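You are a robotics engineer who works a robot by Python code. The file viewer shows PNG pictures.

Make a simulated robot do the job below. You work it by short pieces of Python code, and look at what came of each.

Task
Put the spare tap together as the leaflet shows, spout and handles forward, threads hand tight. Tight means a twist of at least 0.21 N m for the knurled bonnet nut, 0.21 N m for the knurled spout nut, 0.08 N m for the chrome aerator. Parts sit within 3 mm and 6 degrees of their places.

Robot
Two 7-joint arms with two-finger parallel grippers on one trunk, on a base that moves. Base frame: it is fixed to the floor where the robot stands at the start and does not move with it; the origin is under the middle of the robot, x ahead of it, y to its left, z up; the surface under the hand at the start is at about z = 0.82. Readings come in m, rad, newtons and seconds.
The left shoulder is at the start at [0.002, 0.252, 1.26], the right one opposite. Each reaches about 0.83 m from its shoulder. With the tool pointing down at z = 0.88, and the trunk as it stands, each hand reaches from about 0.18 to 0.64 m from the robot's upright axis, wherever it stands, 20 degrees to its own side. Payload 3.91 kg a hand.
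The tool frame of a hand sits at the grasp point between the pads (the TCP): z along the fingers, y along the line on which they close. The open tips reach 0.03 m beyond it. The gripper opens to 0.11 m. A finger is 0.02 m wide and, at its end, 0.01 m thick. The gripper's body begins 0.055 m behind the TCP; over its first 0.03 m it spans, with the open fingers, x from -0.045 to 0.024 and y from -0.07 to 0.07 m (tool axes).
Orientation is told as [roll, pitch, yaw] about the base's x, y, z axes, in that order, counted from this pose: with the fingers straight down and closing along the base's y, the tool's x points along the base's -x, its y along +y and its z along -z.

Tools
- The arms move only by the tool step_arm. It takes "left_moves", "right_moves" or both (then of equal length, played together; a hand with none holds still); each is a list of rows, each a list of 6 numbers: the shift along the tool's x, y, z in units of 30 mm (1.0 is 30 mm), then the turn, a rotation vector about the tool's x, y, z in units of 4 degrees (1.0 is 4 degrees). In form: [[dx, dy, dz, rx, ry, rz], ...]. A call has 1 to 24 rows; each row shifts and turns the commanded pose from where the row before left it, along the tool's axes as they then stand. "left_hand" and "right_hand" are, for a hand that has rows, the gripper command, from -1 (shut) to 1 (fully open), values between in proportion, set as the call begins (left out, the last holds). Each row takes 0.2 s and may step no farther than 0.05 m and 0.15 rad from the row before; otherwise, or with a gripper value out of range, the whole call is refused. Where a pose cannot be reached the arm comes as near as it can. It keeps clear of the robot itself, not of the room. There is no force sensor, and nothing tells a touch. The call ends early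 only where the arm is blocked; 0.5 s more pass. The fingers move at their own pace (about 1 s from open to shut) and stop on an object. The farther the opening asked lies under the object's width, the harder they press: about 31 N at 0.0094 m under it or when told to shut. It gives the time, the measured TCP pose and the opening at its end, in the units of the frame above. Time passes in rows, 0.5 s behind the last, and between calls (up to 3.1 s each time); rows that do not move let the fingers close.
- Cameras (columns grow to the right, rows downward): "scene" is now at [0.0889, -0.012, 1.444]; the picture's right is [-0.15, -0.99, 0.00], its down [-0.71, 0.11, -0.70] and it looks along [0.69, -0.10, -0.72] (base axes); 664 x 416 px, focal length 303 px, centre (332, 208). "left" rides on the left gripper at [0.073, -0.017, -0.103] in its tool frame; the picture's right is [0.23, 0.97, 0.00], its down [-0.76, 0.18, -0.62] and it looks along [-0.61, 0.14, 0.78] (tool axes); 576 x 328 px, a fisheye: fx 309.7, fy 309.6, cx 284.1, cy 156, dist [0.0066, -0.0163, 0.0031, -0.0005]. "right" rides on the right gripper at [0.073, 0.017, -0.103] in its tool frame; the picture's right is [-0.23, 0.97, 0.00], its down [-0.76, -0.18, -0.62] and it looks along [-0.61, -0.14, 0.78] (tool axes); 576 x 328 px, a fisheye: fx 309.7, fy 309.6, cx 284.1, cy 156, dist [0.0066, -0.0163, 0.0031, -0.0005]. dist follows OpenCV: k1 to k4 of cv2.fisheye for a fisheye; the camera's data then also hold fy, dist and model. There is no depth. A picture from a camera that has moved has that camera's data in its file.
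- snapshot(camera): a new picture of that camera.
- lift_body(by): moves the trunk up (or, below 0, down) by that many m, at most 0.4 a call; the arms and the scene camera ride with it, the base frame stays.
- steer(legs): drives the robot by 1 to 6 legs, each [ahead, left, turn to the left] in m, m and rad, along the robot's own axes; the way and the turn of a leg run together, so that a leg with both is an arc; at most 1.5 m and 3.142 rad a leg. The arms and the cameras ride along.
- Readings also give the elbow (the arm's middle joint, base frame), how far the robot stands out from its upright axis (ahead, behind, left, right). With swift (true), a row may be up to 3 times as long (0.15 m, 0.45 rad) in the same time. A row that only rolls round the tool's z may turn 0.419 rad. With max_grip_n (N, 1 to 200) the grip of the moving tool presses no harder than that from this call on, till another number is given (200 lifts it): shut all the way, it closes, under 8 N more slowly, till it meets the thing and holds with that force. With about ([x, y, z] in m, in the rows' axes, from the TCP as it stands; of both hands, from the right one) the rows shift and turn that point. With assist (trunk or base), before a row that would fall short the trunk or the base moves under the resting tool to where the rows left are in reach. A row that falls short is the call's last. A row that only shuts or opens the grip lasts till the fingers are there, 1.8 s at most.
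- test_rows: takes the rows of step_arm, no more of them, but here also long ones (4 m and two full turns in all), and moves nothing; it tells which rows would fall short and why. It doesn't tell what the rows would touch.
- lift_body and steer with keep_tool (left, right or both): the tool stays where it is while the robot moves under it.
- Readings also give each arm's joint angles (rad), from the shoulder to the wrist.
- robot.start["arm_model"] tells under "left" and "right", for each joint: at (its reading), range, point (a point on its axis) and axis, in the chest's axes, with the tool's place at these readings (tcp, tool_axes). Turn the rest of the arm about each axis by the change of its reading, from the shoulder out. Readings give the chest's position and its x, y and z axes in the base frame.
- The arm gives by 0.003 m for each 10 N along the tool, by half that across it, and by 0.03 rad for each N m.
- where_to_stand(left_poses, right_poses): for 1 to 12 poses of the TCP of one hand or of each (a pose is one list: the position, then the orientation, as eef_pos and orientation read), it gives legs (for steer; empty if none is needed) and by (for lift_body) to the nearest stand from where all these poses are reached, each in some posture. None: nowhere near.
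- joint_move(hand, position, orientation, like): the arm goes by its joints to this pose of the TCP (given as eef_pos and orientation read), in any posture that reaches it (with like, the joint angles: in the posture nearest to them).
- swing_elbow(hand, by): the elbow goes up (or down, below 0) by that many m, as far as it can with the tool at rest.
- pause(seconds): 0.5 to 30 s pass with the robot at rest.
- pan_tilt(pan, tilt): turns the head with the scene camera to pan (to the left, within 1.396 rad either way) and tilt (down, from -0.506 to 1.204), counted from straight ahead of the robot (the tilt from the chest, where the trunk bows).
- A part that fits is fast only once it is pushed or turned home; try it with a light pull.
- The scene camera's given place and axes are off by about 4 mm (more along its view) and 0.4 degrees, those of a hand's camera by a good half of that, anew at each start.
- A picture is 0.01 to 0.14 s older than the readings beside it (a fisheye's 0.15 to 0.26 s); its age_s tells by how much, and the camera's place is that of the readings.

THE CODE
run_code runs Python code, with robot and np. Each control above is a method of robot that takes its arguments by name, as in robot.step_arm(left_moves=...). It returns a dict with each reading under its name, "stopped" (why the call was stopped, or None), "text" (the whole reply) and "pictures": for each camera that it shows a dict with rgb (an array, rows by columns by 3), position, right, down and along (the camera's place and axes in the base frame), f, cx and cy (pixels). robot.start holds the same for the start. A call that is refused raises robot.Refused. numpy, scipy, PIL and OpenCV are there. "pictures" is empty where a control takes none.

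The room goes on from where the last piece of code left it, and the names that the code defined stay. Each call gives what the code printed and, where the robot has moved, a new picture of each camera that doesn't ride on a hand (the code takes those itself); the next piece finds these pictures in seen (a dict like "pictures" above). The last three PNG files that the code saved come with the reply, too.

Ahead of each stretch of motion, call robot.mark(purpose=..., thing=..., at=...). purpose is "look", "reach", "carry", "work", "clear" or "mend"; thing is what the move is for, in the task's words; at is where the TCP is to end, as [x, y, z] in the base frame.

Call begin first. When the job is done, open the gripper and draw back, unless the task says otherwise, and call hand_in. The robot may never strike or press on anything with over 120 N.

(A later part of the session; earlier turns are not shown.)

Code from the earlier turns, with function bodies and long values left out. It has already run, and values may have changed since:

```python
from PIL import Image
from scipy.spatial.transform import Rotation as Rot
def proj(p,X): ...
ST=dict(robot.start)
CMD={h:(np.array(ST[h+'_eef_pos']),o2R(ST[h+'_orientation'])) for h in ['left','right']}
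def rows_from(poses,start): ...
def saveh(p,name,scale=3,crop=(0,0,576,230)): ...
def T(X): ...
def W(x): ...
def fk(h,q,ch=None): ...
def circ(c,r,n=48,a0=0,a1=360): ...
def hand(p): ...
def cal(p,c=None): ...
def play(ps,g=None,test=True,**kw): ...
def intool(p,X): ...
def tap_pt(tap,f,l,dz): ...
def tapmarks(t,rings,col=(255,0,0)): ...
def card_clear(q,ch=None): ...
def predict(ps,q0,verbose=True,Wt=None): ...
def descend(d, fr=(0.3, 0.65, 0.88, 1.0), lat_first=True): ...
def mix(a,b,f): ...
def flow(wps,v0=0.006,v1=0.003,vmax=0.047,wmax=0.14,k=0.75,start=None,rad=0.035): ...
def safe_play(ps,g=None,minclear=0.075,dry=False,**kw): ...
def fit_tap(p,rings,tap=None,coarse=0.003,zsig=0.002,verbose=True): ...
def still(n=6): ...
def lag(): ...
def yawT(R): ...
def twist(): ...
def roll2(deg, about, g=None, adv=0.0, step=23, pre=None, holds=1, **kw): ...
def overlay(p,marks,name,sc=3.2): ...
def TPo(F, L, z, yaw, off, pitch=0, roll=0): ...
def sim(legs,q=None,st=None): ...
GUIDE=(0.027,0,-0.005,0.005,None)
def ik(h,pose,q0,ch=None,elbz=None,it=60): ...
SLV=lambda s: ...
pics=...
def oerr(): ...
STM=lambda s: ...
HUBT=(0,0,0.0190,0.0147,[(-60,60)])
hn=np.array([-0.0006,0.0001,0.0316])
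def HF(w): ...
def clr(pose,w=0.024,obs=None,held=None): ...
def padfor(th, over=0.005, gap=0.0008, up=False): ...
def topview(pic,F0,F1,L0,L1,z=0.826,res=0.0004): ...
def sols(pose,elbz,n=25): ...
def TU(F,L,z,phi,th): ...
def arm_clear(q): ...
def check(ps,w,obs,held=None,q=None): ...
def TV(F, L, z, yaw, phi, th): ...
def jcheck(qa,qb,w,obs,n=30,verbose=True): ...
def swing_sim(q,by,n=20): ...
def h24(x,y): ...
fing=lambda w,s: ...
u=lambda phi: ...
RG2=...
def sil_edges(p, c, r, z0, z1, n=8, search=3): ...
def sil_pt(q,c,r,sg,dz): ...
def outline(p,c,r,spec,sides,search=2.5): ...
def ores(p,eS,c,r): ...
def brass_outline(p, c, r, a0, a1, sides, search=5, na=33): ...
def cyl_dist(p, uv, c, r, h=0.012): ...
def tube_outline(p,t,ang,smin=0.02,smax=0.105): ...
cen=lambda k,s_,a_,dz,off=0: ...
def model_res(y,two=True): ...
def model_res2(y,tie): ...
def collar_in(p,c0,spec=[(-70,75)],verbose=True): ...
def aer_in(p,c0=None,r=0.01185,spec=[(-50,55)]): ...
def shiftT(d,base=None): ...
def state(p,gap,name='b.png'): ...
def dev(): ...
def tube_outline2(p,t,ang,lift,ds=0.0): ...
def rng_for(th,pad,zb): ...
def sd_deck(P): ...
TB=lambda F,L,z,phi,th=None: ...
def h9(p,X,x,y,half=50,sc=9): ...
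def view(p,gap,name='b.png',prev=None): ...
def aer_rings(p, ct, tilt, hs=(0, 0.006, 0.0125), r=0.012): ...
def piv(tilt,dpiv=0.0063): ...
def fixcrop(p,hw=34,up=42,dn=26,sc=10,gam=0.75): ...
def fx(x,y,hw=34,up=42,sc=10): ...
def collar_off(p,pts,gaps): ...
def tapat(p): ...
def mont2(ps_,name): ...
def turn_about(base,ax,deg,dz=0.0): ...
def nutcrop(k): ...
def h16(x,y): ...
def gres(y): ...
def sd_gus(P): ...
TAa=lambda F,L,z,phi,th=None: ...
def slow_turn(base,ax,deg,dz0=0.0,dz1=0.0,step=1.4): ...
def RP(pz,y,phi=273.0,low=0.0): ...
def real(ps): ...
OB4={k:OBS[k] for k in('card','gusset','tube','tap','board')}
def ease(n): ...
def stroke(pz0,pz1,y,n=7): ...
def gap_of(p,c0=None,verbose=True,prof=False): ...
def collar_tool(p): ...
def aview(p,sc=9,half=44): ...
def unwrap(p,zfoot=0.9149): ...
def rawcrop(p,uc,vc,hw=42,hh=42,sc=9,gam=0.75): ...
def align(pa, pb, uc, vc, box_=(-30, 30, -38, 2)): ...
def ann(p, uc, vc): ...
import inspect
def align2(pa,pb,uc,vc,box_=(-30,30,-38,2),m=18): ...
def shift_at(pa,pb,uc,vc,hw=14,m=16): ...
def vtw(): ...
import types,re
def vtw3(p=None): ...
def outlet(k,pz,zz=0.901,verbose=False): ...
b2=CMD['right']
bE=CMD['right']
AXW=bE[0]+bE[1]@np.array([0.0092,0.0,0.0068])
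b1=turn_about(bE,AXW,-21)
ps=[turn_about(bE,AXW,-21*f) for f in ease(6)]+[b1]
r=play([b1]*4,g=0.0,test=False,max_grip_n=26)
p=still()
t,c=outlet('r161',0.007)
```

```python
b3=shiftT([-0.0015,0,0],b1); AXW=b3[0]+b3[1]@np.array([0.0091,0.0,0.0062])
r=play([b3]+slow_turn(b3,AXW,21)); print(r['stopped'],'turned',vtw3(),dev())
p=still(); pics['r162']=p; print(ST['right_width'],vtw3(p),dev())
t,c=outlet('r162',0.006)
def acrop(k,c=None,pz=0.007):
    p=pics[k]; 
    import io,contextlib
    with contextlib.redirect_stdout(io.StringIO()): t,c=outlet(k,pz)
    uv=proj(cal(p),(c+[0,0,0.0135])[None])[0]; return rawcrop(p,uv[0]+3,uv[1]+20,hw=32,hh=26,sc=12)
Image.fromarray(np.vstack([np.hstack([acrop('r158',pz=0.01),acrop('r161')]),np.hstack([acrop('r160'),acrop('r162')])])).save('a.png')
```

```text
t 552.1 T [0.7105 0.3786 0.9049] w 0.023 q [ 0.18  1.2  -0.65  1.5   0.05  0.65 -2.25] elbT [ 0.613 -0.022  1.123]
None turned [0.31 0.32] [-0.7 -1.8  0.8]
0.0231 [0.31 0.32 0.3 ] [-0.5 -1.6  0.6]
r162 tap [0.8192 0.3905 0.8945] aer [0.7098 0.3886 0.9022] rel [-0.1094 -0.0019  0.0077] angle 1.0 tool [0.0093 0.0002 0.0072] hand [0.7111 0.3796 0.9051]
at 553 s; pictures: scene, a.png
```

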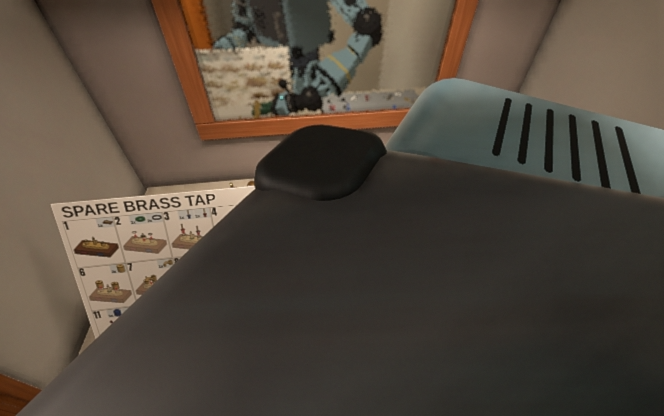

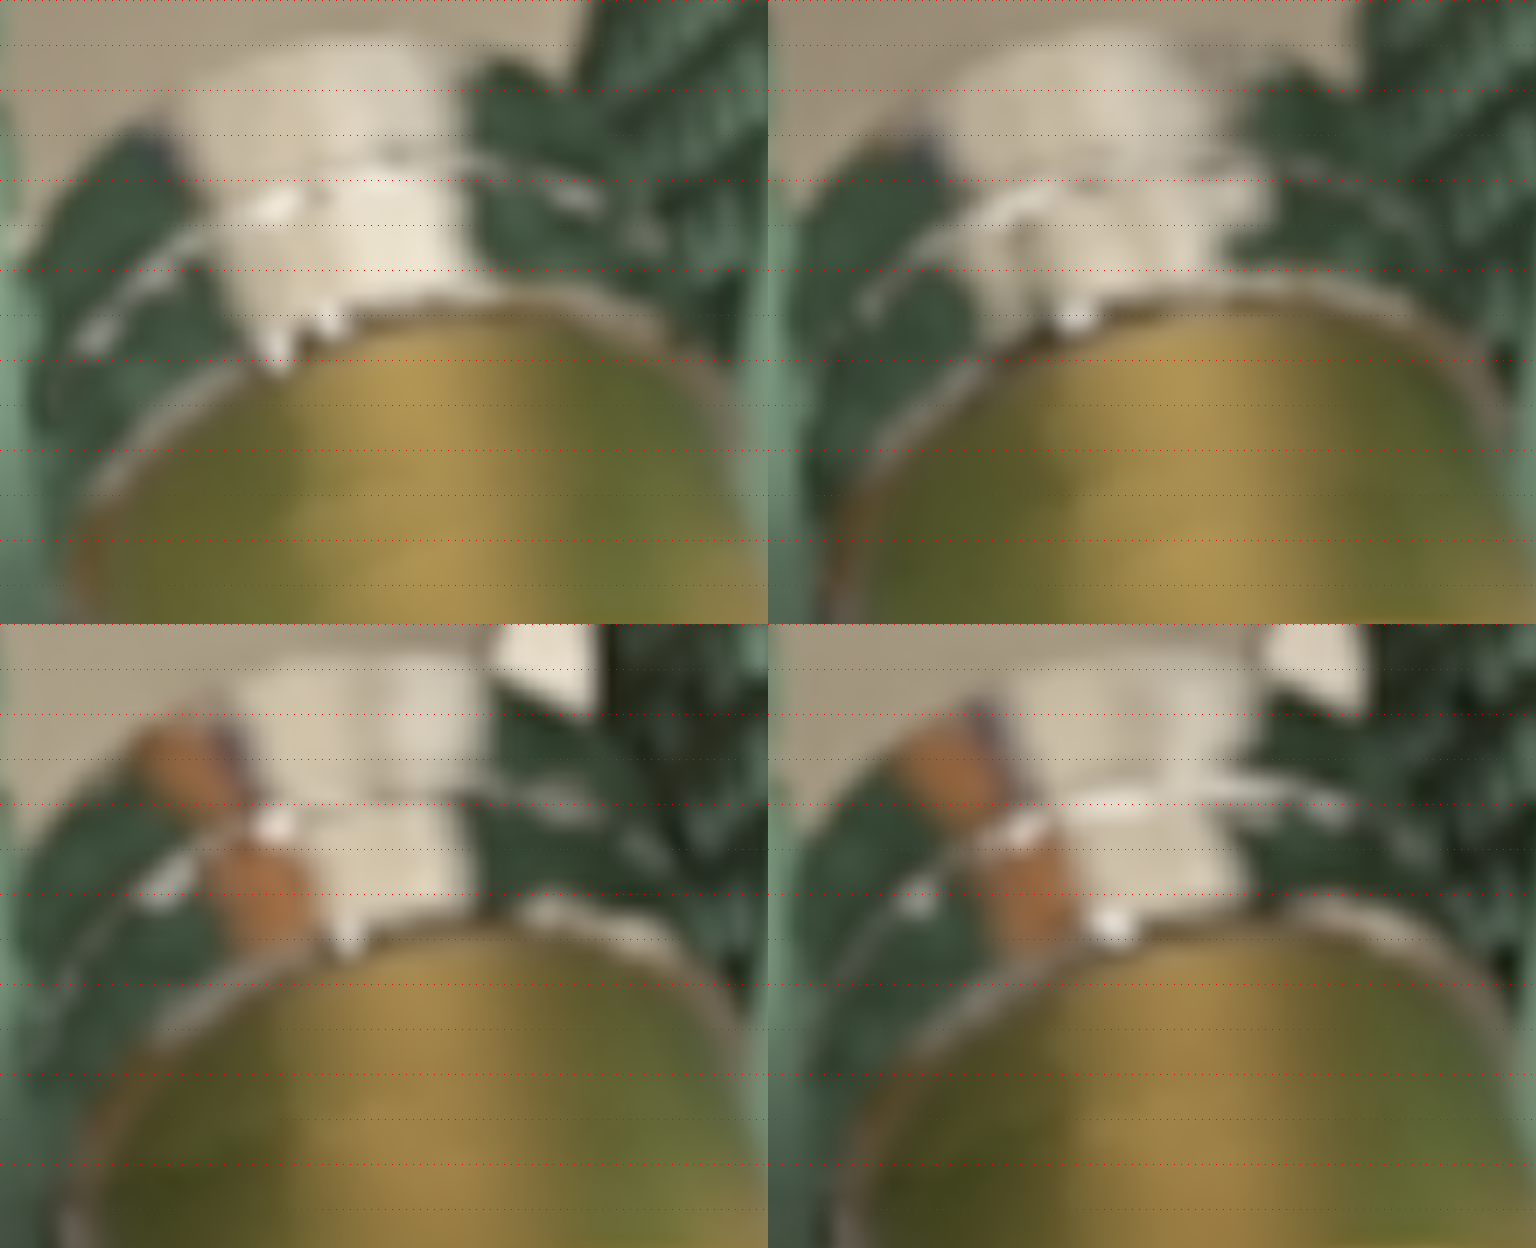

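```python
import linecache
print(hn, yawT(CMD['right'][1]))
bE=CMD['right']; cT=T(bE[0]); print(cT)
uo=np.array([np.cos(np.radians(278)),np.sin(np.radians(278)),0])
A1_=shiftT(uo*0.05,bE)
def yaw_up(phi): return phi-360+0  # camera-up flat pose comes from this vertical yaw
for yw in (-80,-90,-100):
    print(yw,np.round(np.degrees(Rot.from_matrix(TV(*cT,yw,280,77.5)[1].T@bE[1]).magnitude()),1))
w2=TV(0.745,0.300,0.965,-65,275,52)
w3=TV(0.80,0.345,1.005,-20,270,14)
w4=TPo(0.8180,0.3866,1.0,12,hn)
w5=TPo(0.8180,0.3866,0.972,12,hn)
ps=[bE]+flow([A1_,w2,w3,w4,w5],rad=0.025)
out=check(ps,0.036,OB4); print(len(ps))
for x,(q,e) in zip(ps,out): print(np.round(T(x[0]),3),np.round(q,2),np.round(T(fk('right',q)[2][3]),3),card_clear(q)[0],arm_clear(q)[0],min(clr(x,0.036,OB4).values()))
```

```text
[-0.0006  0.0001  0.0316] -80.00000000000004
[0.7114 0.38   0.9044]
-80 0.0
-90 10.0
-100 20.0
end q [ 0.99  0.94 -0.72  1.29 -2.02  1.69 -2.24] elb [0.657 0.124 1.139] min clear 0.101 at row 21 max j2 1.64 min margin [1.07 0.93 1.85 0.8  0.84 0.29 0.64] err 0.0
{'card': (0.0582, 21), 'gusset': (0.0383, 0), 'tube': (0.0104, 0), 'tap': (0.0081, 0), 'board': (0.0214, 0)}
arm: card 0.048 lowest 0.912 wall 0.273 max dq [0.22 0.12 0.16 0.08 0.36 0.21 0.21]
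22
[0.711 0.38  0.904] [ 0.19  1.2  -0.66  1.49  0.03  0.66 -2.24] [ 0.613 -0.019  1.122] 0.154 0.083 0.0081
[0.712 0.374 0.904] [ 0.17  1.21 -0.65  1.49  0.05  0.67 -2.26] [ 0.612 -0.022  1.125] 0.158 0.088 0.0092
[0.715 0.359 0.905] [ 0.12  1.23 -0.63  1.49  0.08  0.7  -2.29] [ 0.612 -0.03   1.133] 0.168 0.098 0.0148
[0.722 0.332 0.914] [ 0.04  1.34 -0.59  1.54  0.13  0.69 -2.33] [ 0.618 -0.043  1.166] 0.179 0.111 0.0193
[0.729 0.319 0.929] [-0.    1.47 -0.59  1.62  0.14  0.61 -2.36] [ 0.626 -0.047  1.206] 0.175 0.109 0.0267
[0.736 0.313 0.943] [ 0.01  1.56 -0.59  1.68  0.07  0.54 -2.32] [ 0.631 -0.045  1.237] 0.166 0.105 0.0336
[0.743 0.311 0.954] [ 0.02  1.61 -0.56  1.71 -0.14  0.5  -2.17] [ 0.633 -0.043  1.255] 0.158 0.099 0.0381
[0.75  0.312 0.963] [-0.02  1.64 -0.47  1.72 -0.41  0.51 -1.96] [ 0.634 -0.041  1.264] 0.155 0.095 0.0391
[0.758 0.314 0.971] [-0.08  1.63 -0.32  1.72 -0.71  0.57 -1.76] [ 0.635 -0.039  1.264] 0.154 0.094 0.0351
[0.765 0.318 0.979] [-0.08  1.53 -0.16  1.71 -1.07  0.74 -1.55] [ 0.632 -0.043  1.237] 0.155 0.095 0.0337
[0.772 0.322 0.985] [ 0.13  1.42 -0.21  1.69 -1.32  0.95 -1.48] [ 0.631 -0.037  1.204] 0.157 0.091 0.0347
[0.779 0.328 0.989] [ 0.32  1.34 -0.28  1.66 -1.47  1.13 -1.49] [ 0.635 -0.021  1.183] 0.157 0.087 0.0355
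[0.786 0.335 0.994] [ 0.47  1.27 -0.35  1.63 -1.59  1.28 -1.55] [ 0.64  -0.002  1.168] 0.154 0.086 0.0378
[0.792 0.342 0.997] [ 0.6   1.22 -0.41  1.59 -1.68  1.4  -1.62] [0.645 0.018 1.159] 0.15 0.083 0.0329
[0.798 0.349 1.   ] [ 0.71  1.16 -0.47  1.55 -1.76  1.5  -1.72] [0.65  0.039 1.153] 0.144 0.079 0.0303
[0.804 0.357 1.002] [ 0.8   1.11 -0.53  1.51 -1.84  1.58 -1.82] [0.654 0.059 1.15 ] 0.138 0.074 0.0294
[0.809 0.366 1.002] [ 0.88  1.06 -0.58  1.45 -1.9   1.65 -1.94] [0.657 0.079 1.148] 0.13 0.07 0.0306
[0.813 0.375 1.   ] [ 0.95  1.01 -0.64  1.39 -1.95  1.69 -2.07] [0.659 0.099 1.147] 0.122 0.065 0.0305
[0.816 0.383 0.993] [ 0.99  0.97 -0.69  1.34 -1.99  1.72 -2.18] [0.659 0.116 1.146] 0.113 0.059 0.0282
[0.817 0.386 0.983] [ 1.    0.95 -0.71  1.31 -2.01  1.71 -2.23] [0.659 0.123 1.143] 0.106 0.053 0.0189
[0.817 0.386 0.975] [ 0.99  0.94 -0.71  1.3  -2.02  1.69 -2.24] [0.658 0.123 1.14 ] 0.103 0.05 0.0114
[0.817 0.386 0.972] [ 0.99  0.94 -0.72  1.29 -2.02  1.69 -2.24] [0.657 0.124 1.139] 0.101 0.048 0.0082
at 553 s; pictures: none, as the robot has not moved
```

```python
for k in pics:
    n_=int(re.sub(r'\D','',k) or 0)
    if 'q' in pics[k] and (n_ in (60,61,75,76,80,81) or 116<=n_<=146): print(k,np.round(pics[k]['q'],2),np.round(T(hand(pics[k])[0]),3),round(yawT(hand(pics[k])[1])),np.round(T(fk('right',pics[k]['q'])[2][3]),3))
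am=robot.start['arm_model']['right']
print([ (j['range']) for j in (am['joints'] if isinstance(am,dict) and 'joints' in am else am)])
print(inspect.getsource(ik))
```

```text
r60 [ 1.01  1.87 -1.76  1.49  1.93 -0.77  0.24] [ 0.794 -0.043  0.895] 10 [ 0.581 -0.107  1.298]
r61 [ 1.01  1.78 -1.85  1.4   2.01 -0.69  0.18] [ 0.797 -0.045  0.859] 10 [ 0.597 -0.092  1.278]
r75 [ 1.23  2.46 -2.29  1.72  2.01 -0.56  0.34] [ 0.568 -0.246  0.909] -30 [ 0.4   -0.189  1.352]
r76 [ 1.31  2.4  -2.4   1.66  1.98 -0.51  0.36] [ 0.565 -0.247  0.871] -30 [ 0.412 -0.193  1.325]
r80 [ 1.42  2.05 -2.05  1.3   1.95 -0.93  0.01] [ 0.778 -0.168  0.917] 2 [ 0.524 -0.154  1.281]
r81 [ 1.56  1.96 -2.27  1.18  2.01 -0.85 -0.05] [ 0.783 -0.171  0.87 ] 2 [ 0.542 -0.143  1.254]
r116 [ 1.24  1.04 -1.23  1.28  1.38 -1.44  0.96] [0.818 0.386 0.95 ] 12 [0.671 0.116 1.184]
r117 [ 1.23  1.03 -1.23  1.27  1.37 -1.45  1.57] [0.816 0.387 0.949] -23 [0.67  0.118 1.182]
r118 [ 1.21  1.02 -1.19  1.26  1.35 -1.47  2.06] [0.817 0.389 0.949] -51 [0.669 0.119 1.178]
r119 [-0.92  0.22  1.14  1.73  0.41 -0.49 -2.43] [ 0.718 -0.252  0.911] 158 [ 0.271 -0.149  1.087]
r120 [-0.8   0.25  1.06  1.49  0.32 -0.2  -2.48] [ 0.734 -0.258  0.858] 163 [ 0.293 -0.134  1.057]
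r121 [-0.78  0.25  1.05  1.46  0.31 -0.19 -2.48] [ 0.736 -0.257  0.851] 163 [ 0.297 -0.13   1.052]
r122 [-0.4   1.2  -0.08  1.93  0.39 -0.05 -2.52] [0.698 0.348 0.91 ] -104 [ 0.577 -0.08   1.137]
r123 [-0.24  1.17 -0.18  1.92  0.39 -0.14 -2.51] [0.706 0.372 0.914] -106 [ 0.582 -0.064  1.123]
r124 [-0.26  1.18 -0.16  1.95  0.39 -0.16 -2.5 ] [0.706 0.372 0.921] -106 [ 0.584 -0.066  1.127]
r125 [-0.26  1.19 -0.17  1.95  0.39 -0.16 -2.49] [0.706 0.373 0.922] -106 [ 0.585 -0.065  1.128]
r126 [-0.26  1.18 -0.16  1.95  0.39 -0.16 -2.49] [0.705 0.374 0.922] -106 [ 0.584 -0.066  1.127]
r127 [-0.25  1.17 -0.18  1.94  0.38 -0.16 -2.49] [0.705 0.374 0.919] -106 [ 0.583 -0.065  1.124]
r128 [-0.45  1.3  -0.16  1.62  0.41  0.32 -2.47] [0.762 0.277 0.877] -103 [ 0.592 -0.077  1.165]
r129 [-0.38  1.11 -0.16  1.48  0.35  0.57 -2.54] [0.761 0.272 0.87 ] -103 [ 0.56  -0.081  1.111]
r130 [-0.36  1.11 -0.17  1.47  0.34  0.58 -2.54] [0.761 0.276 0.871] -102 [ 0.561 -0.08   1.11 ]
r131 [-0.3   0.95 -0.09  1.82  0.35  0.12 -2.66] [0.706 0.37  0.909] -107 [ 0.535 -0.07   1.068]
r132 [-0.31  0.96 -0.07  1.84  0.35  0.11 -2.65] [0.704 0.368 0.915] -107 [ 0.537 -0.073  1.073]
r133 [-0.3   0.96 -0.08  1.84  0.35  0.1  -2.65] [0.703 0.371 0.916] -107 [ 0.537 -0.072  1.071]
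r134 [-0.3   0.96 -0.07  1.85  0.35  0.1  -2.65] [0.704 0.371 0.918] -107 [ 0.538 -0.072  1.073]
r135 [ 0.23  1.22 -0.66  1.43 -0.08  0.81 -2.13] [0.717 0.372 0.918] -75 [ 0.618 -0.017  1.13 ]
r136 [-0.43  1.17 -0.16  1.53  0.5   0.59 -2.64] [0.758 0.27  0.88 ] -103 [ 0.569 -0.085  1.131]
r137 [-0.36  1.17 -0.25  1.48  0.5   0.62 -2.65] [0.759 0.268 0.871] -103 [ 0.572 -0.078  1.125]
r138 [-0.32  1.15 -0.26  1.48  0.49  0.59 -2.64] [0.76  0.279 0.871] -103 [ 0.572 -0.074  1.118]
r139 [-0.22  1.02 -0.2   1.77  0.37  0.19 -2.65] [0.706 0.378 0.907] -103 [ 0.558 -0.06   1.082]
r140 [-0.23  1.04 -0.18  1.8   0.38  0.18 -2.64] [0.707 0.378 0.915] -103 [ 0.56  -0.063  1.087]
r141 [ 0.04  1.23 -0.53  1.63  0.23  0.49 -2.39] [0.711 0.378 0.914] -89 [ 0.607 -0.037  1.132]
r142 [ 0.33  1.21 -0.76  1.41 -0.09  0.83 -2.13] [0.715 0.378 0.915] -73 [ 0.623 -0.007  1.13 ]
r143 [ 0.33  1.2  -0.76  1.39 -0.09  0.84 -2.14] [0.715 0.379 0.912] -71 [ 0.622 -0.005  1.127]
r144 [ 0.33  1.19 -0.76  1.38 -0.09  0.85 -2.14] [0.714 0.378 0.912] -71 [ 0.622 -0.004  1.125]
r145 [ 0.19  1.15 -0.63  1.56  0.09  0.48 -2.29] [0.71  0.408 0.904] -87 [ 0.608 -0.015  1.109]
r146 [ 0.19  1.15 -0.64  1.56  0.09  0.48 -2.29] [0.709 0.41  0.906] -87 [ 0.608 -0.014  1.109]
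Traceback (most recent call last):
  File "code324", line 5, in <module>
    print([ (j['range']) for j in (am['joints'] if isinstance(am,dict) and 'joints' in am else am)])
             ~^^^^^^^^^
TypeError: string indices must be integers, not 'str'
at 553 s; pictures: none, as the robot has not moved
```

```python
w2=TV(0.745,0.300,0.965,-92,275,52)
w3=TV(0.80,0.345,1.005,-122,270,14)
w4=TPo(0.8185,0.3878,1.0,-140,hn)
w5=TPo(0.8185,0.3878,0.974,-140,hn)
ps=[bE]+flow([A1_,w2,w3,w4,w5],rad=0.025)
out=check(ps,0.036,OB4); print(len(ps))
for x,(q,e) in list(zip(ps,out))[::2]: print(np.round(T(x[0]),3),np.round(q,2),np.round(T(fk('right',q)[2][3]),3),card_clear(q)[0],arm_clear(q)[0],min(clr(x,0.036,OB4).values()))
q1=out[-1][0]
for yw in (-140,-160,-180): print(yw,clr(TPo(0.8177,0.3877,0.9495,yw,hn),0.036,OB4))
st=TPo(0.8185,0.3878,0.9495,-180,hn); o2=predict([TPo(0.8185,0.3878,0.9495,-140,hn),st],q1)
q2,st2=sim([('mat',(0.7486,-0.017,0.875,-180),dict(via=(0.78,0.16))),('tap',(0.8172,0.438,0.985,-180),{}),('mat',(0.749,-0.077,0.875,-180),dict(via=(0.78,0.16))),('tap',(0.8177,0.3368,0.985,-180),{})],q=o2[-1][0],st=st)
```

```text
end q [-0.95  2.57  0.03  1.28 -0.42  0.76  0.07] elb [0.643 0.236 1.367] min clear 0.138 at row 8 max j2 2.57 min margin [0.2  0.   1.9  0.72 2.44 1.23 0.72] err 0.0
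{'card': (0.0544, 7), 'gusset': (0.0383, 0), 'tube': (0.0104, 0), 'tap': (0.0081, 0), 'board': (0.0214, 0)}
arm: card 0.079 lowest 0.912 wall 0.273 max dq [0.18 0.16 0.17 0.1  0.21 0.11 0.31]
19
[0.711 0.38  0.904] [ 0.19  1.2  -0.66  1.49  0.03  0.66 -2.24] [ 0.613 -0.019  1.122] 0.154 0.083 0.0081
[0.715 0.359 0.905] [ 0.13  1.23 -0.63  1.49  0.08  0.7  -2.28] [ 0.612 -0.029  1.133] 0.168 0.097 0.0147
[0.73  0.317 0.931] [-0.01  1.5  -0.6   1.65  0.21  0.57 -2.22] [ 0.627 -0.047  1.215] 0.172 0.108 0.0306
[0.746 0.311 0.958] [-0.06  1.67 -0.52  1.77 -0.04  0.39 -1.74] [ 0.635 -0.04   1.274] 0.148 0.088 0.033
[0.763 0.316 0.977] [-0.38  1.93 -0.26  1.8  -0.12  0.3  -1.33] [0.648 0.012 1.342] 0.138 0.079 0.0273
[0.78  0.329 0.99 ] [-0.55  2.24 -0.22  1.75  0.01  0.32 -1.08] [0.648 0.097 1.399] 0.148 0.089 0.0217
[0.797 0.347 0.999] [-0.69  2.52 -0.25  1.62  0.13  0.45 -0.81] [0.631 0.187 1.422] 0.172 0.113 0.0258
[0.811 0.371 1.002] [-0.79  2.57 -0.12  1.44 -0.26  0.65 -0.21] [0.633 0.217 1.405] 0.19 0.125 0.032
[0.819 0.388 0.984] [-0.92  2.57  0.02  1.3  -0.42  0.78  0.06] [0.641 0.234 1.374] 0.185 0.116 0.0207
[0.819 0.388 0.974] [-0.95  2.57  0.03  1.28 -0.42  0.76  0.07] [0.643 0.236 1.367] 0.179 0.11 0.0105
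-140 {'card': 0.0965, 'gusset': 0.1425, 'tube': 0.008, 'tap': 0.0029, 'board': 0.0685}
-160 {'card': 0.105, 'gusset': 0.1579, 'tube': 0.0129, 'tap': 0.0032, 'board': 0.0685}
-180 {'card': 0.1207, 'gusset': 0.1551, 'tube': 0.0181, 'tap': 0.0031, 'board': 0.0685}
end q [-1.01  2.57  0.04  1.25 -0.41  0.73  0.75] elb [0.646 0.242 1.35 ] min clear 0.165 at row 0 max j2 2.57 min margin [0.14 0.   2.52 1.22 2.45 1.27 2.25] err 0.0
mat (0.7486, -0.017, 0.875, -180) 15: end q [-0.12  1.94 -1.09  1.69 -0.7   0.32  0.23] elb [ 0.628 -0.026  1.349] min clear 0.169 at row 0 max j2 2.57 min margin [0.15 0.   1.46 0.69 2.16 1.25 2.24] err 0.0
tap (0.8172, 0.438, 0.985, -180) 16: end q [-1.03  2.57  0.23  1.14 -0.58  0.9   0.9 ] elb [0.645 0.248 1.347] min clear 0.182 at row 8 max j2 2.57 min margin [0.12 0.   1.44 0.7  2.17 1.1  2.11] err 0.0
mat (0.749, -0.077, 0.875, -180) 16: end q [ 0.3   1.9  -1.48  1.59 -0.69  0.41  0.07] elb [ 0.605 -0.068  1.338] min clear 0.167 at row 5 max j2 2.56 min margin [0.14 0.01 1.08 0.69 1.97 1.11 2.09] err 0.0
tap (0.8177, 0.3368, 0.985, -180) 15: end q [-0.82  2.38  0.05  1.43 -0.7   0.77  0.87] elb [0.654 0.172 1.379] min clear 0.186 at row 9 max j2 2.38 min margin [0.34 0.18 1.09 0.72 2.01 1.22 2.13] err 0.0
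at 553 s; pictures: none, as the robot has not moved
```

```python
import io,contextlib
for (y2,y3,y4,ph2,ph3,th2) in [(-80,-80,-100,275,270,52),(-80,-90,-120,275,270,52),(-75,-80,-140,280,290,52),(-80,-100,-140,285,300,52),(-80,-100,-140,290,320,52),(-70,-70,-140,280,290,52),(-80,-80,-140,290,320,52)]:
    w2=TV(0.745,0.300,0.965,y2,ph2,th2); w3=TV(0.80,0.345,1.005,y3,ph3,14); w4=TPo(0.8185,0.3878,1.0,y4,hn); w5=TPo(0.8185,0.3878,0.974,y4,hn)
    ps=[bE]+flow([A1_,w2,w3,w4,w5],rad=0.025); print((y2,y3,y4,ph2,ph3,th2),len(ps))
    out=check(ps,0.036,OB4)
q=q1.copy(); pose=fk('right',q)[:2]
for z in np.arange(1.36,1.12,-0.03):
    q=swing_sim(q,z-fk('right',q)[2][3][2]); print(np.round(q,2),np.round(T(fk('right',q)[2][3]),3),card_clear(q)[0])
```

```text
(-80, -80, -100, 275, 270, 52) 17
end q [-0.95  2.57  0.03  1.28 -0.42  0.76 -0.63] elb [0.643 0.236 1.367] min clear 0.145 at row 7 max j2 2.57 min margin [0.2  0.   1.9  0.75 2.44 1.23 0.7 ] err 0.0
{'card': (0.056, 7), 'gusset': (0.0383, 0), 'tube': (0.0104, 0), 'tap': (0.0081, 0), 'board': (0.0214, 0)}
arm: card 0.083 lowest 0.912 wall 0.273 max dq [0.22 0.17 0.21 0.1  0.3  0.1  0.35]
(-80, -90, -120, 275, 270, 52) 18
end q [-0.95  2.57  0.03  1.28 -0.42  0.76 -0.28] elb [0.643 0.236 1.367] min clear 0.143 at row 7 max j2 2.57 min margin [0.2  0.   1.9  0.74 2.44 1.23 0.7 ] err 0.0
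{'card': (0.0549, 7), 'gusset': (0.0383, 0), 'tube': (0.0104, 0), 'tap': (0.0081, 0), 'board': (0.0214, 0)}
arm: card 0.083 lowest 0.912 wall 0.273 max dq [0.21 0.18 0.18 0.1  0.28 0.1  0.35]
(-75, -80, -140, 280, 290, 52) 21
end q [ 0.96  0.91 -0.63  1.28 -2.08  1.73  0.39] elb [0.654 0.13  1.13 ] min clear 0.095 at row 20 max j2 1.62 min margin [1.19 0.95 1.9  0.8  0.79 0.26 0.71] err 0.0
{'card': (0.0625, 7), 'gusset': (0.0383, 0), 'tube': (0.0104, 0), 'tap': (0.0081, 0), 'board': (0.0214, 0)}
arm: card 0.043 lowest 0.912 wall 0.274 max dq [0.22 0.14 0.16 0.08 0.43 0.28 0.42]
(-80, -100, -140, 285, 300, 52) 20
end q [ 1.01  0.94 -0.74  1.28 -2.01  1.68  0.41] elb [0.658 0.126 1.142] min clear 0.103 at row 19 max j2 1.59 min margin [1.22 0.98 1.83 0.83 0.85 0.3  0.72] err 0.0
{'card': (0.0661, 7), 'gusset': (0.0383, 0), 'tube': (0.0104, 0), 'tap': (0.0081, 0), 'board': (0.0214, 0)}
arm: card 0.05 lowest 0.912 wall 0.275 max dq [0.14 0.13 0.08 0.07 0.35 0.21 0.39]
(-80, -100, -140, 290, 320, 52) 20
end q [ 1.05  0.97 -0.83  1.28 -1.96  1.65  0.43] elb [0.662 0.123 1.152] min clear 0.109 at row 19 max j2 1.55 min margin [1.23 1.01 1.74 0.88 0.91 0.33 0.72] err 0.0
{'card': (0.0714, 6), 'gusset': (0.0383, 0), 'tube': (0.0104, 0), 'tap': (0.0081, 0), 'board': (0.0214, 0)}
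arm: card 0.056 lowest 0.912 wall 0.277 max dq [0.13 0.12 0.05 0.05 0.3  0.18 0.35]
(-70, -70, -140, 280, 290, 52) 22
end q [ 0.96  0.91 -0.63  1.28 -2.08  1.73  0.39] elb [0.654 0.13  1.13 ] min clear 0.095 at row 21 max j2 1.61 min margin [1.19 0.95 1.9  0.81 0.79 0.26 0.7 ] err 0.0
{'card': (0.0642, 7), 'gusset': (0.0383, 0), 'tube': (0.0104, 0), 'tap': (0.0081, 0), 'board': (0.0214, 0)}
arm: card 0.043 lowest 0.912 wall 0.274 max dq [0.21 0.13 0.14 0.08 0.42 0.25 0.4 ]
(-80, -80, -140, 290, 320, 52) 21
end q [ 1.05  0.97 -0.83  1.28 -1.96  1.65  0.43] elb [0.662 0.123 1.152] min clear 0.109 at row 20 max j2 1.54 min margin [1.23 1.02 1.74 0.9  0.91 0.34 0.72] err 0.0
{'card': (0.0727, 6), 'gusset': (0.0383, 0), 'tube': (0.0104, 0), 'tap': (0.0081, 0), 'board': (0.0214, 0)}
arm: card 0.056 lowest 0.912 wall 0.277 max dq [0.14 0.13 0.05 0.05 0.32 0.19 0.33]
[-0.95  2.5   0.13  1.28 -0.58  0.8   0.16] [0.651 0.219 1.36 ] 0.18
[-1.03  2.31  0.45  1.28 -0.97  0.95  0.35] [0.668 0.176 1.33 ] 0.178
[-1.15  2.2   0.74  1.28 -1.2   1.08  0.43] [0.676 0.151 1.3  ] 0.174
[-1.15  2.19  0.75  1.29 -1.21  1.08  0.44] [0.677 0.149 1.3  ] 0.174
[-1.15  2.18  0.76  1.3  -1.22  1.07  0.44] [0.677 0.145 1.299] 0.173
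[-1.15  2.16  0.77  1.32 -1.24  1.07  0.45] [0.677 0.14  1.298] 0.172
[-1.15  2.14  0.79  1.34 -1.27  1.07  0.47] [0.678 0.133 1.297] 0.171
[-1.15  2.11  0.8   1.37 -1.3   1.06  0.48] [0.678 0.124 1.295] 0.17
at 553 s; pictures: none, as the robot has not moved
```

```python
w2=TV(0.745,0.295,0.965,-80,290,52); w3=TV(0.80,0.345,1.005,-100,320,14); w4=TPo(0.8185,0.3878,1.0,-140,hn); w5=TPo(0.8185,0.3878,0.976,-140,hn)
psN=[bE]+flow([A1_,w2,w3,w4,w5],rad=0.025)+[w5]
out=check(psN,0.036,OB4); print(len(psN),[min(clr(x,0.036,OB4).values()) for x in psN])
print(robot.test_rows(right_moves=rows_from(psN,CMD['right']))['text'][:600])
q1=out[-1][0]
st=TPo(0.8185,0.3878,0.9495,-180,hn); o2=predict([TPo(0.8185,0.3878,0.9495,-140,hn),st],q1)
q2,st2=sim([('mat',(0.7486,-0.017,0.875,-180),dict(via=(0.78,0.16))),('tap',(0.8172,0.438,0.985,-180),{}),('mat',(0.749,-0.077,0.875,-180),dict(via=(0.78,0.16))),('tap',(0.8177,0.3368,0.985,-180),{})],q=o2[-1][0],st=st)
```

```text
end q [ 1.04  0.96 -0.8   1.29 -1.97  1.66  0.43] elb [0.661 0.123 1.15 ] min clear 0.108 at row 19 max j2 1.56 min margin [1.23 1.   1.76 0.88 0.89 0.32 0.72] err 0.0
{'card': (0.0713, 7), 'gusset': (0.0383, 0), 'tube': (0.0104, 0), 'tap': (0.0081, 0), 'board': (0.0214, 0)}
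arm: card 0.055 lowest 0.912 wall 0.276 max dq [0.13 0.12 0.05 0.05 0.31 0.19 0.34]
21 [0.0081, 0.0093, 0.0155, 0.0219, 0.0323, 0.0389, 0.0358, 0.0351, 0.0291, 0.023, 0.0203, 0.0225, 0.0263, 0.0297, 0.0321, 0.0327, 0.0306, 0.0232, 0.0157, 0.0124, 0.0124]
every row is in reach
end q [ 0.98  0.93 -0.75  1.25 -2.02  1.63  1.1 ] elb [0.655 0.126 1.134] min clear 0.092 at row 1 max j2 0.95 min margin [1.96 1.33 1.75 1.22 0.84 0.37 1.9 ] err 0.0
mat (0.7486, -0.017, 0.875, -180) 15: end q [ 0.48  1.88 -1.46  1.69 -1.18  0.5   0.56] elb [ 0.6   -0.078  1.329] min clear 0.095 at row 0 max j2 1.96 min margin [1.6  0.61 1.11 0.69 0.84 0.31 1.85] err 0.0
tap (0.8172, 0.438, 0.985, -180) 16: end q [ 1.09  0.78 -0.7   1.14 -2.13  1.75  1.08] elb [0.652 0.18  1.137] min clear 0.077 at row 15 max j2 2.0 min margin [1.56 0.56 1.11 0.7  0.73 0.23 1.87] err 0.0
mat (0.749, -0.077, 0.875, -180) 16: end q [ 0.57  1.9  -1.65  1.59 -0.92  0.48  0.22] elb [ 0.591 -0.089  1.33 ] min clear 0.08 at row 0 max j2 2.0 min margin [1.45 0.57 0.92 0.69 0.74 0.24 1.84] err 0.0
tap (0.8177, 0.3368, 0.985, -180) 15: end q [ 0.79  1.   -0.45  1.43 -2.06  1.78  1.07] elb [0.649 0.083 1.127] min clear 0.119 at row 14 max j2 2.05 min margin [1.31 0.52 0.93 0.72 0.81 0.22 1.92] err 0.0
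at 553 s; pictures: scene
```

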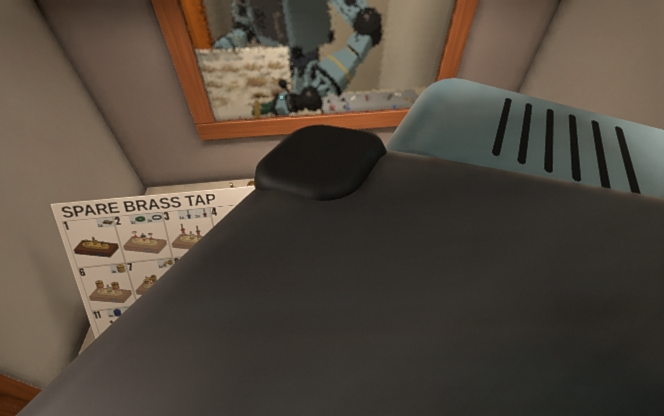

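```python
robot.mark(purpose='clear',thing='chrome aerator',at=list(map(float,A1_[0])))
r=play([bE],g=0.036,test=False); print('let go',vtw3(),dev())
r=play([mix(bE,A1_,f) for f in (0.12,0.45,0.85,1.0)])
p=still(); pics['r163']=p; print(vtw3(p),dev())
saveh(p,'a.png',2.6,(0,0,576,260))
```

```text
t 553.2 T [0.7122 0.3815 0.9037] w 0.0357 q [ 0.19  1.2  -0.66  1.49  0.04  0.66 -2.24] elbT [ 0.614 -0.021  1.124]
let go [-0.09 -0.02] [ 0.1  0.6 -0.1]
t 554.4 T [0.718  0.3294 0.9063] w 0.0357 q [ 0.04  1.3  -0.62  1.49  0.19  0.77 -2.37] elbT [ 0.614 -0.04   1.151]
[-0.08 -0.01 -0.02] [-1.  -1.2  2.2]
at 555 s; pictures: scene, a.png
```

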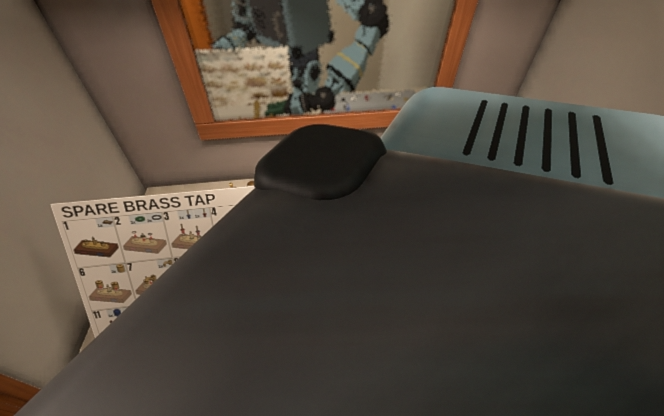

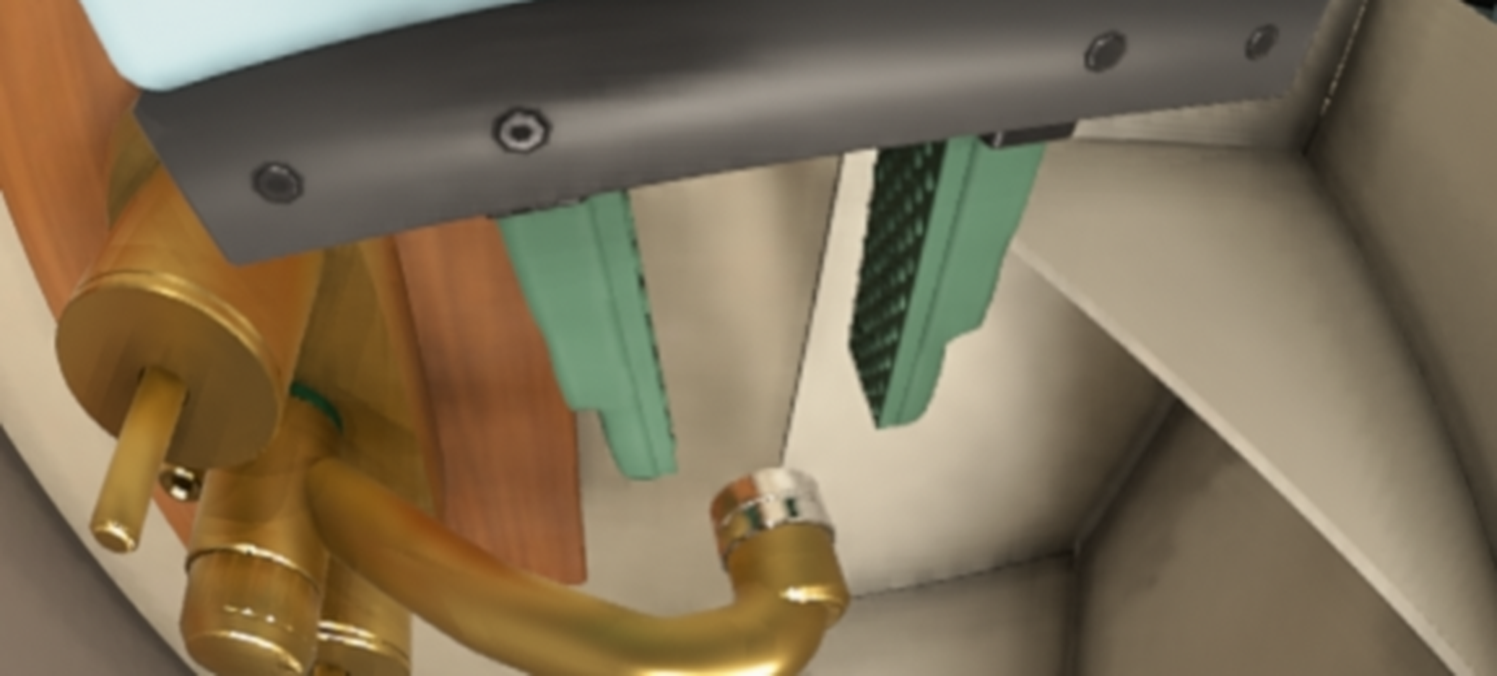

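```python
psN=flow([w2,w3,w4,w5],rad=0.025)+[w5]
out=check(psN,0.036,OB4); print(len(psN),[min(clr(x,0.036,OB4).values()) for x in psN])
assert out[-1][0][1]<1.3 and min(min(clr(x,0.036,OB4).values()) for x in psN)>0.011
robot.mark(purpose='reach',thing='knurled spout nut',at=list(map(float,TPo(0.8185,0.3878,0.9495,-140,hn)[0])))
r=safe_play(psN); print(r['stopped'],dev(),oerr(),card_clear(ST['right_joint angles']))
p=still(); pics['r164']=p
RGB_=[STM(1),STM(-1),SLV(1),SLV(-1),HUBT]; print(RGB_,GUIDE)
t1=fit_tap(p,RGB_,dict(c=W([0.8180,0.388,0.8948]),yaw=0.002),coarse=0.004,zsig=0.001)
print(intool(p,tap_pt(t1,0,0,0.019)))
overlay(p,tapmarks(t1,RGB_+[GUIDE]),'a.png')
```

```text
end q [ 1.06  0.97 -0.83  1.28 -1.96  1.65  0.43] elb [0.661 0.123 1.154] min clear 0.11 at row 18 max j2 1.55 min margin [1.21 1.01 1.74 0.89 0.91 0.34 0.66] err 0.0
{'card': (0.0707, 5), 'gusset': (0.0432, 0), 'tube': (0.0262, 1), 'tap': (0.0124, 18), 'board': (0.0248, 0)}
arm: card 0.056 lowest 0.923 wall 0.276 max dq [0.12 0.09 0.04 0.05 0.29 0.17 0.34]
20 [0.0248, 0.0262, 0.0284, 0.0346, 0.0369, 0.0352, 0.0338, 0.0269, 0.0216, 0.0205, 0.0235, 0.0272, 0.0303, 0.0322, 0.0327, 0.03, 0.0226, 0.0155, 0.0124, 0.0124]
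end q [ 1.06  0.97 -0.83  1.28 -1.96  1.65  0.43] elb [0.661 0.123 1.154] min clear 0.11 at row 18 max j2 1.55 min margin [1.21 1.01 1.74 0.89 0.91 0.34 0.66] err 0.0
rows 20
t 559.2 T [0.8187 0.3864 0.977 ] w 0.0357 q [ 1.04  0.96 -0.8   1.29 -1.97  1.66  0.43] elbT [0.66  0.123 1.15 ]
None [-0.9 -1.1  1. ] (array([-0.002 ,  0.003 ,  0.0009]), array([-0.0002,  0.0013,  0.0014]), array([-0.0002, -0.0019,  0.001 ]), array([-0.0016, -0.0003,  0.001 ])) (np.float64(0.108), np.float64(0.38), np.float64(0.157))
[(0, 0.051, 0.0432, 0.004, [(80, 280)]), (0, -0.051, 0.0432, 0.004, [(80, 280)]), (0, 0.051, 0.0145, 0.0212, [(70, 290)]), (0, -0.051, 0.0145, 0.0212, [(70, 290)]), (0, 0, 0.019, 0.0147, [(-60, 60)])] (0.027, 0, -0.005, 0.005, None)
tap T [0.8178 0.3876 0.8948] yaw -0.02 rms [(0.17, 33), (0.38, 4), (0.45, 33), (0.55, 22), (0.38, 13)]
[-0.0016 -0.0002  0.0623]
at 560 s; pictures: scene, a.png
```

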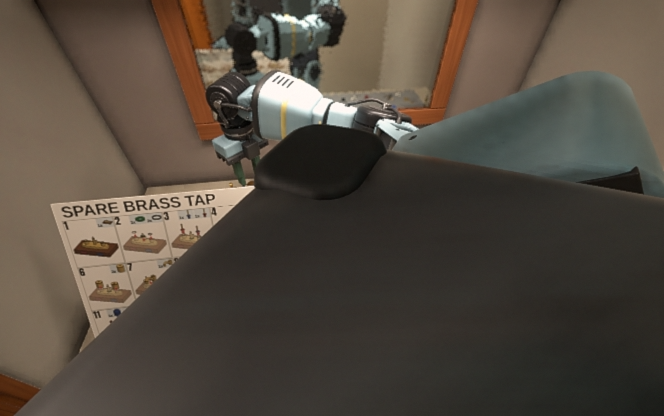

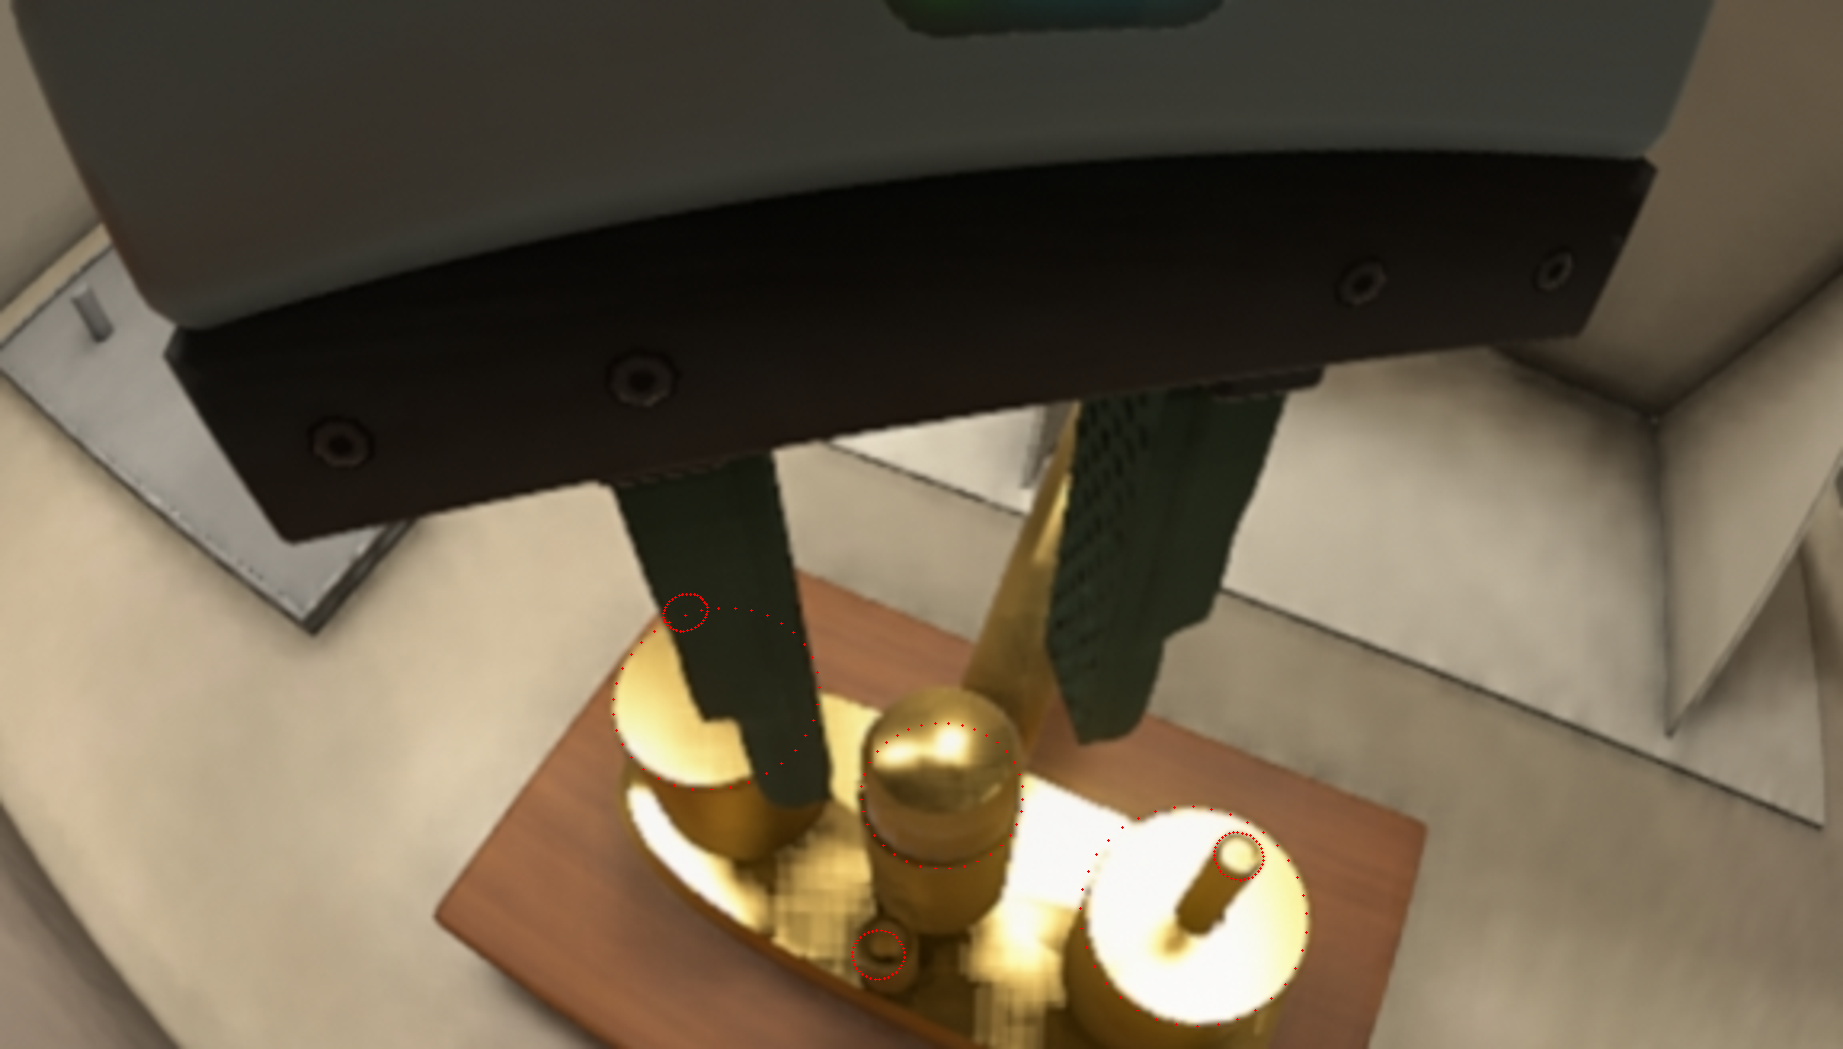

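```python
r=play(descend([-0.001,-0.0002,0.0265])); print(r['stopped'],dev(),twist(),lag())
robot.mark(purpose='work',thing='knurled spout nut',at=[float(x) for x in CMD['right'][0]])
p=still(); pics['r165']=p
t1=fit_tap(p,[STM(1),SLV(1),HUBT],dict(c=W([0.8178,0.3876,0.8948]),yaw=0.0),coarse=0.003,zsig=0.001); pt=intool(p,tap_pt(t1,0,0,0.019)); print(pt)
overlay(p,tapmarks(t1,RGB_+[GUIDE]),'a.png')
```

```text
t 560.8 T [0.8189 0.3869 0.9497] w 0.0357 q [ 1.    0.95 -0.81  1.26 -1.98  1.61  0.42] elbT [0.657 0.121 1.14 ]
None [-0.2 -1.2  0.1] [-0.03 -0.08] 0.0001248166145134677
tap T [0.8184 0.387  0.895 ] yaw -0.11 rms [(0.19, 16), (0.62, 30), (0.47, 17)]
[-0.0003  0.0001  0.0353]
at 561 s; pictures: scene, a.png
```

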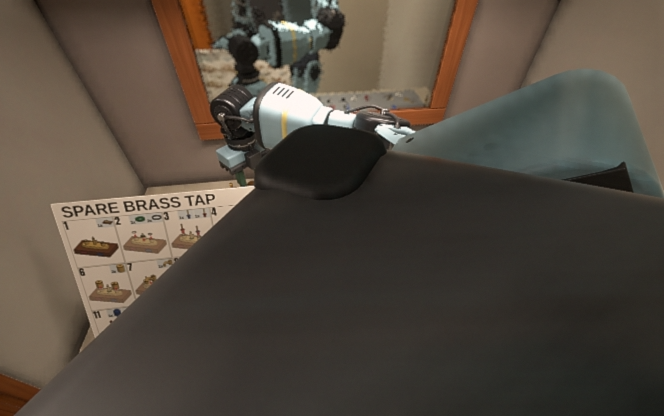

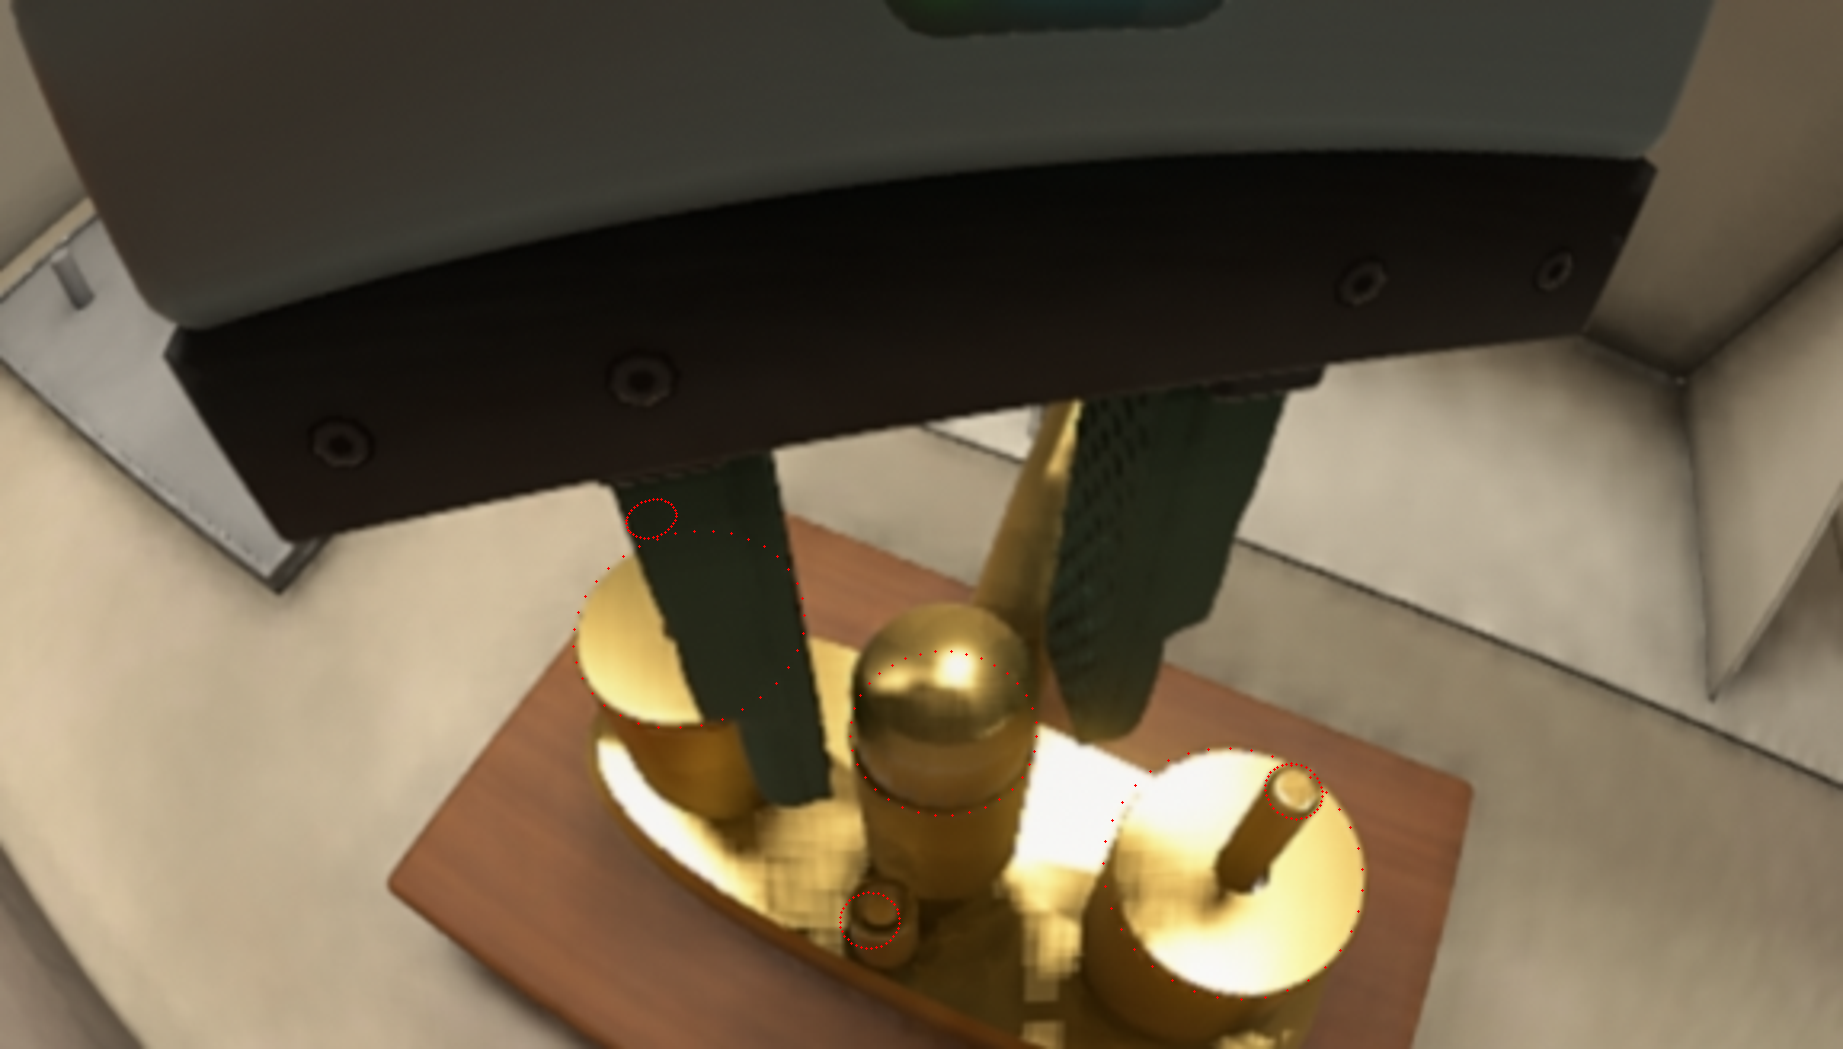

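```python
hn=np.array([-0.0004,0.0001,0.0316])
print(twist(),vtw3())
r=roll2(40,hn,g=0.0,pre=[0,0,0.0],holds=3,max_grip_n=200,step=14)
p=still(); pics['r166']=p; print(twist(),-vtw3(p),dev())
t1=fit_tap(p,RGB_,dict(c=W([0.8178,0.3876,0.8948]),yaw=0.0),coarse=0.003,zsig=0.001); pt=intool(p,tap_pt(t1,0,0,0.019)); print(pt)
overlay(p,tapmarks(t1,RGB_+[GUIDE]),'a.png')
```

```text
[-0.03 -0.04] [0.03 0.04]
t 563.3 dt 2.0 rows 7 yaw -180.0 T [0.8184 0.3868 0.9496] lag 0.0006 twist [0.17 0.15] w 0.0272 j7 1.101
[-0.03  0.02] [-0.03  0.02 -0.03] [-0.7 -0.7  0.5]
tap T [0.8173 0.388  0.894 ] yaw 0.07 rms [(0.6, 28), (0.48, 15), (0.53, 19), (0.65, 26), (0.32, 13)]
[-0.0003  0.0001  0.0354]
at 564 s; pictures: scene, a.png
```

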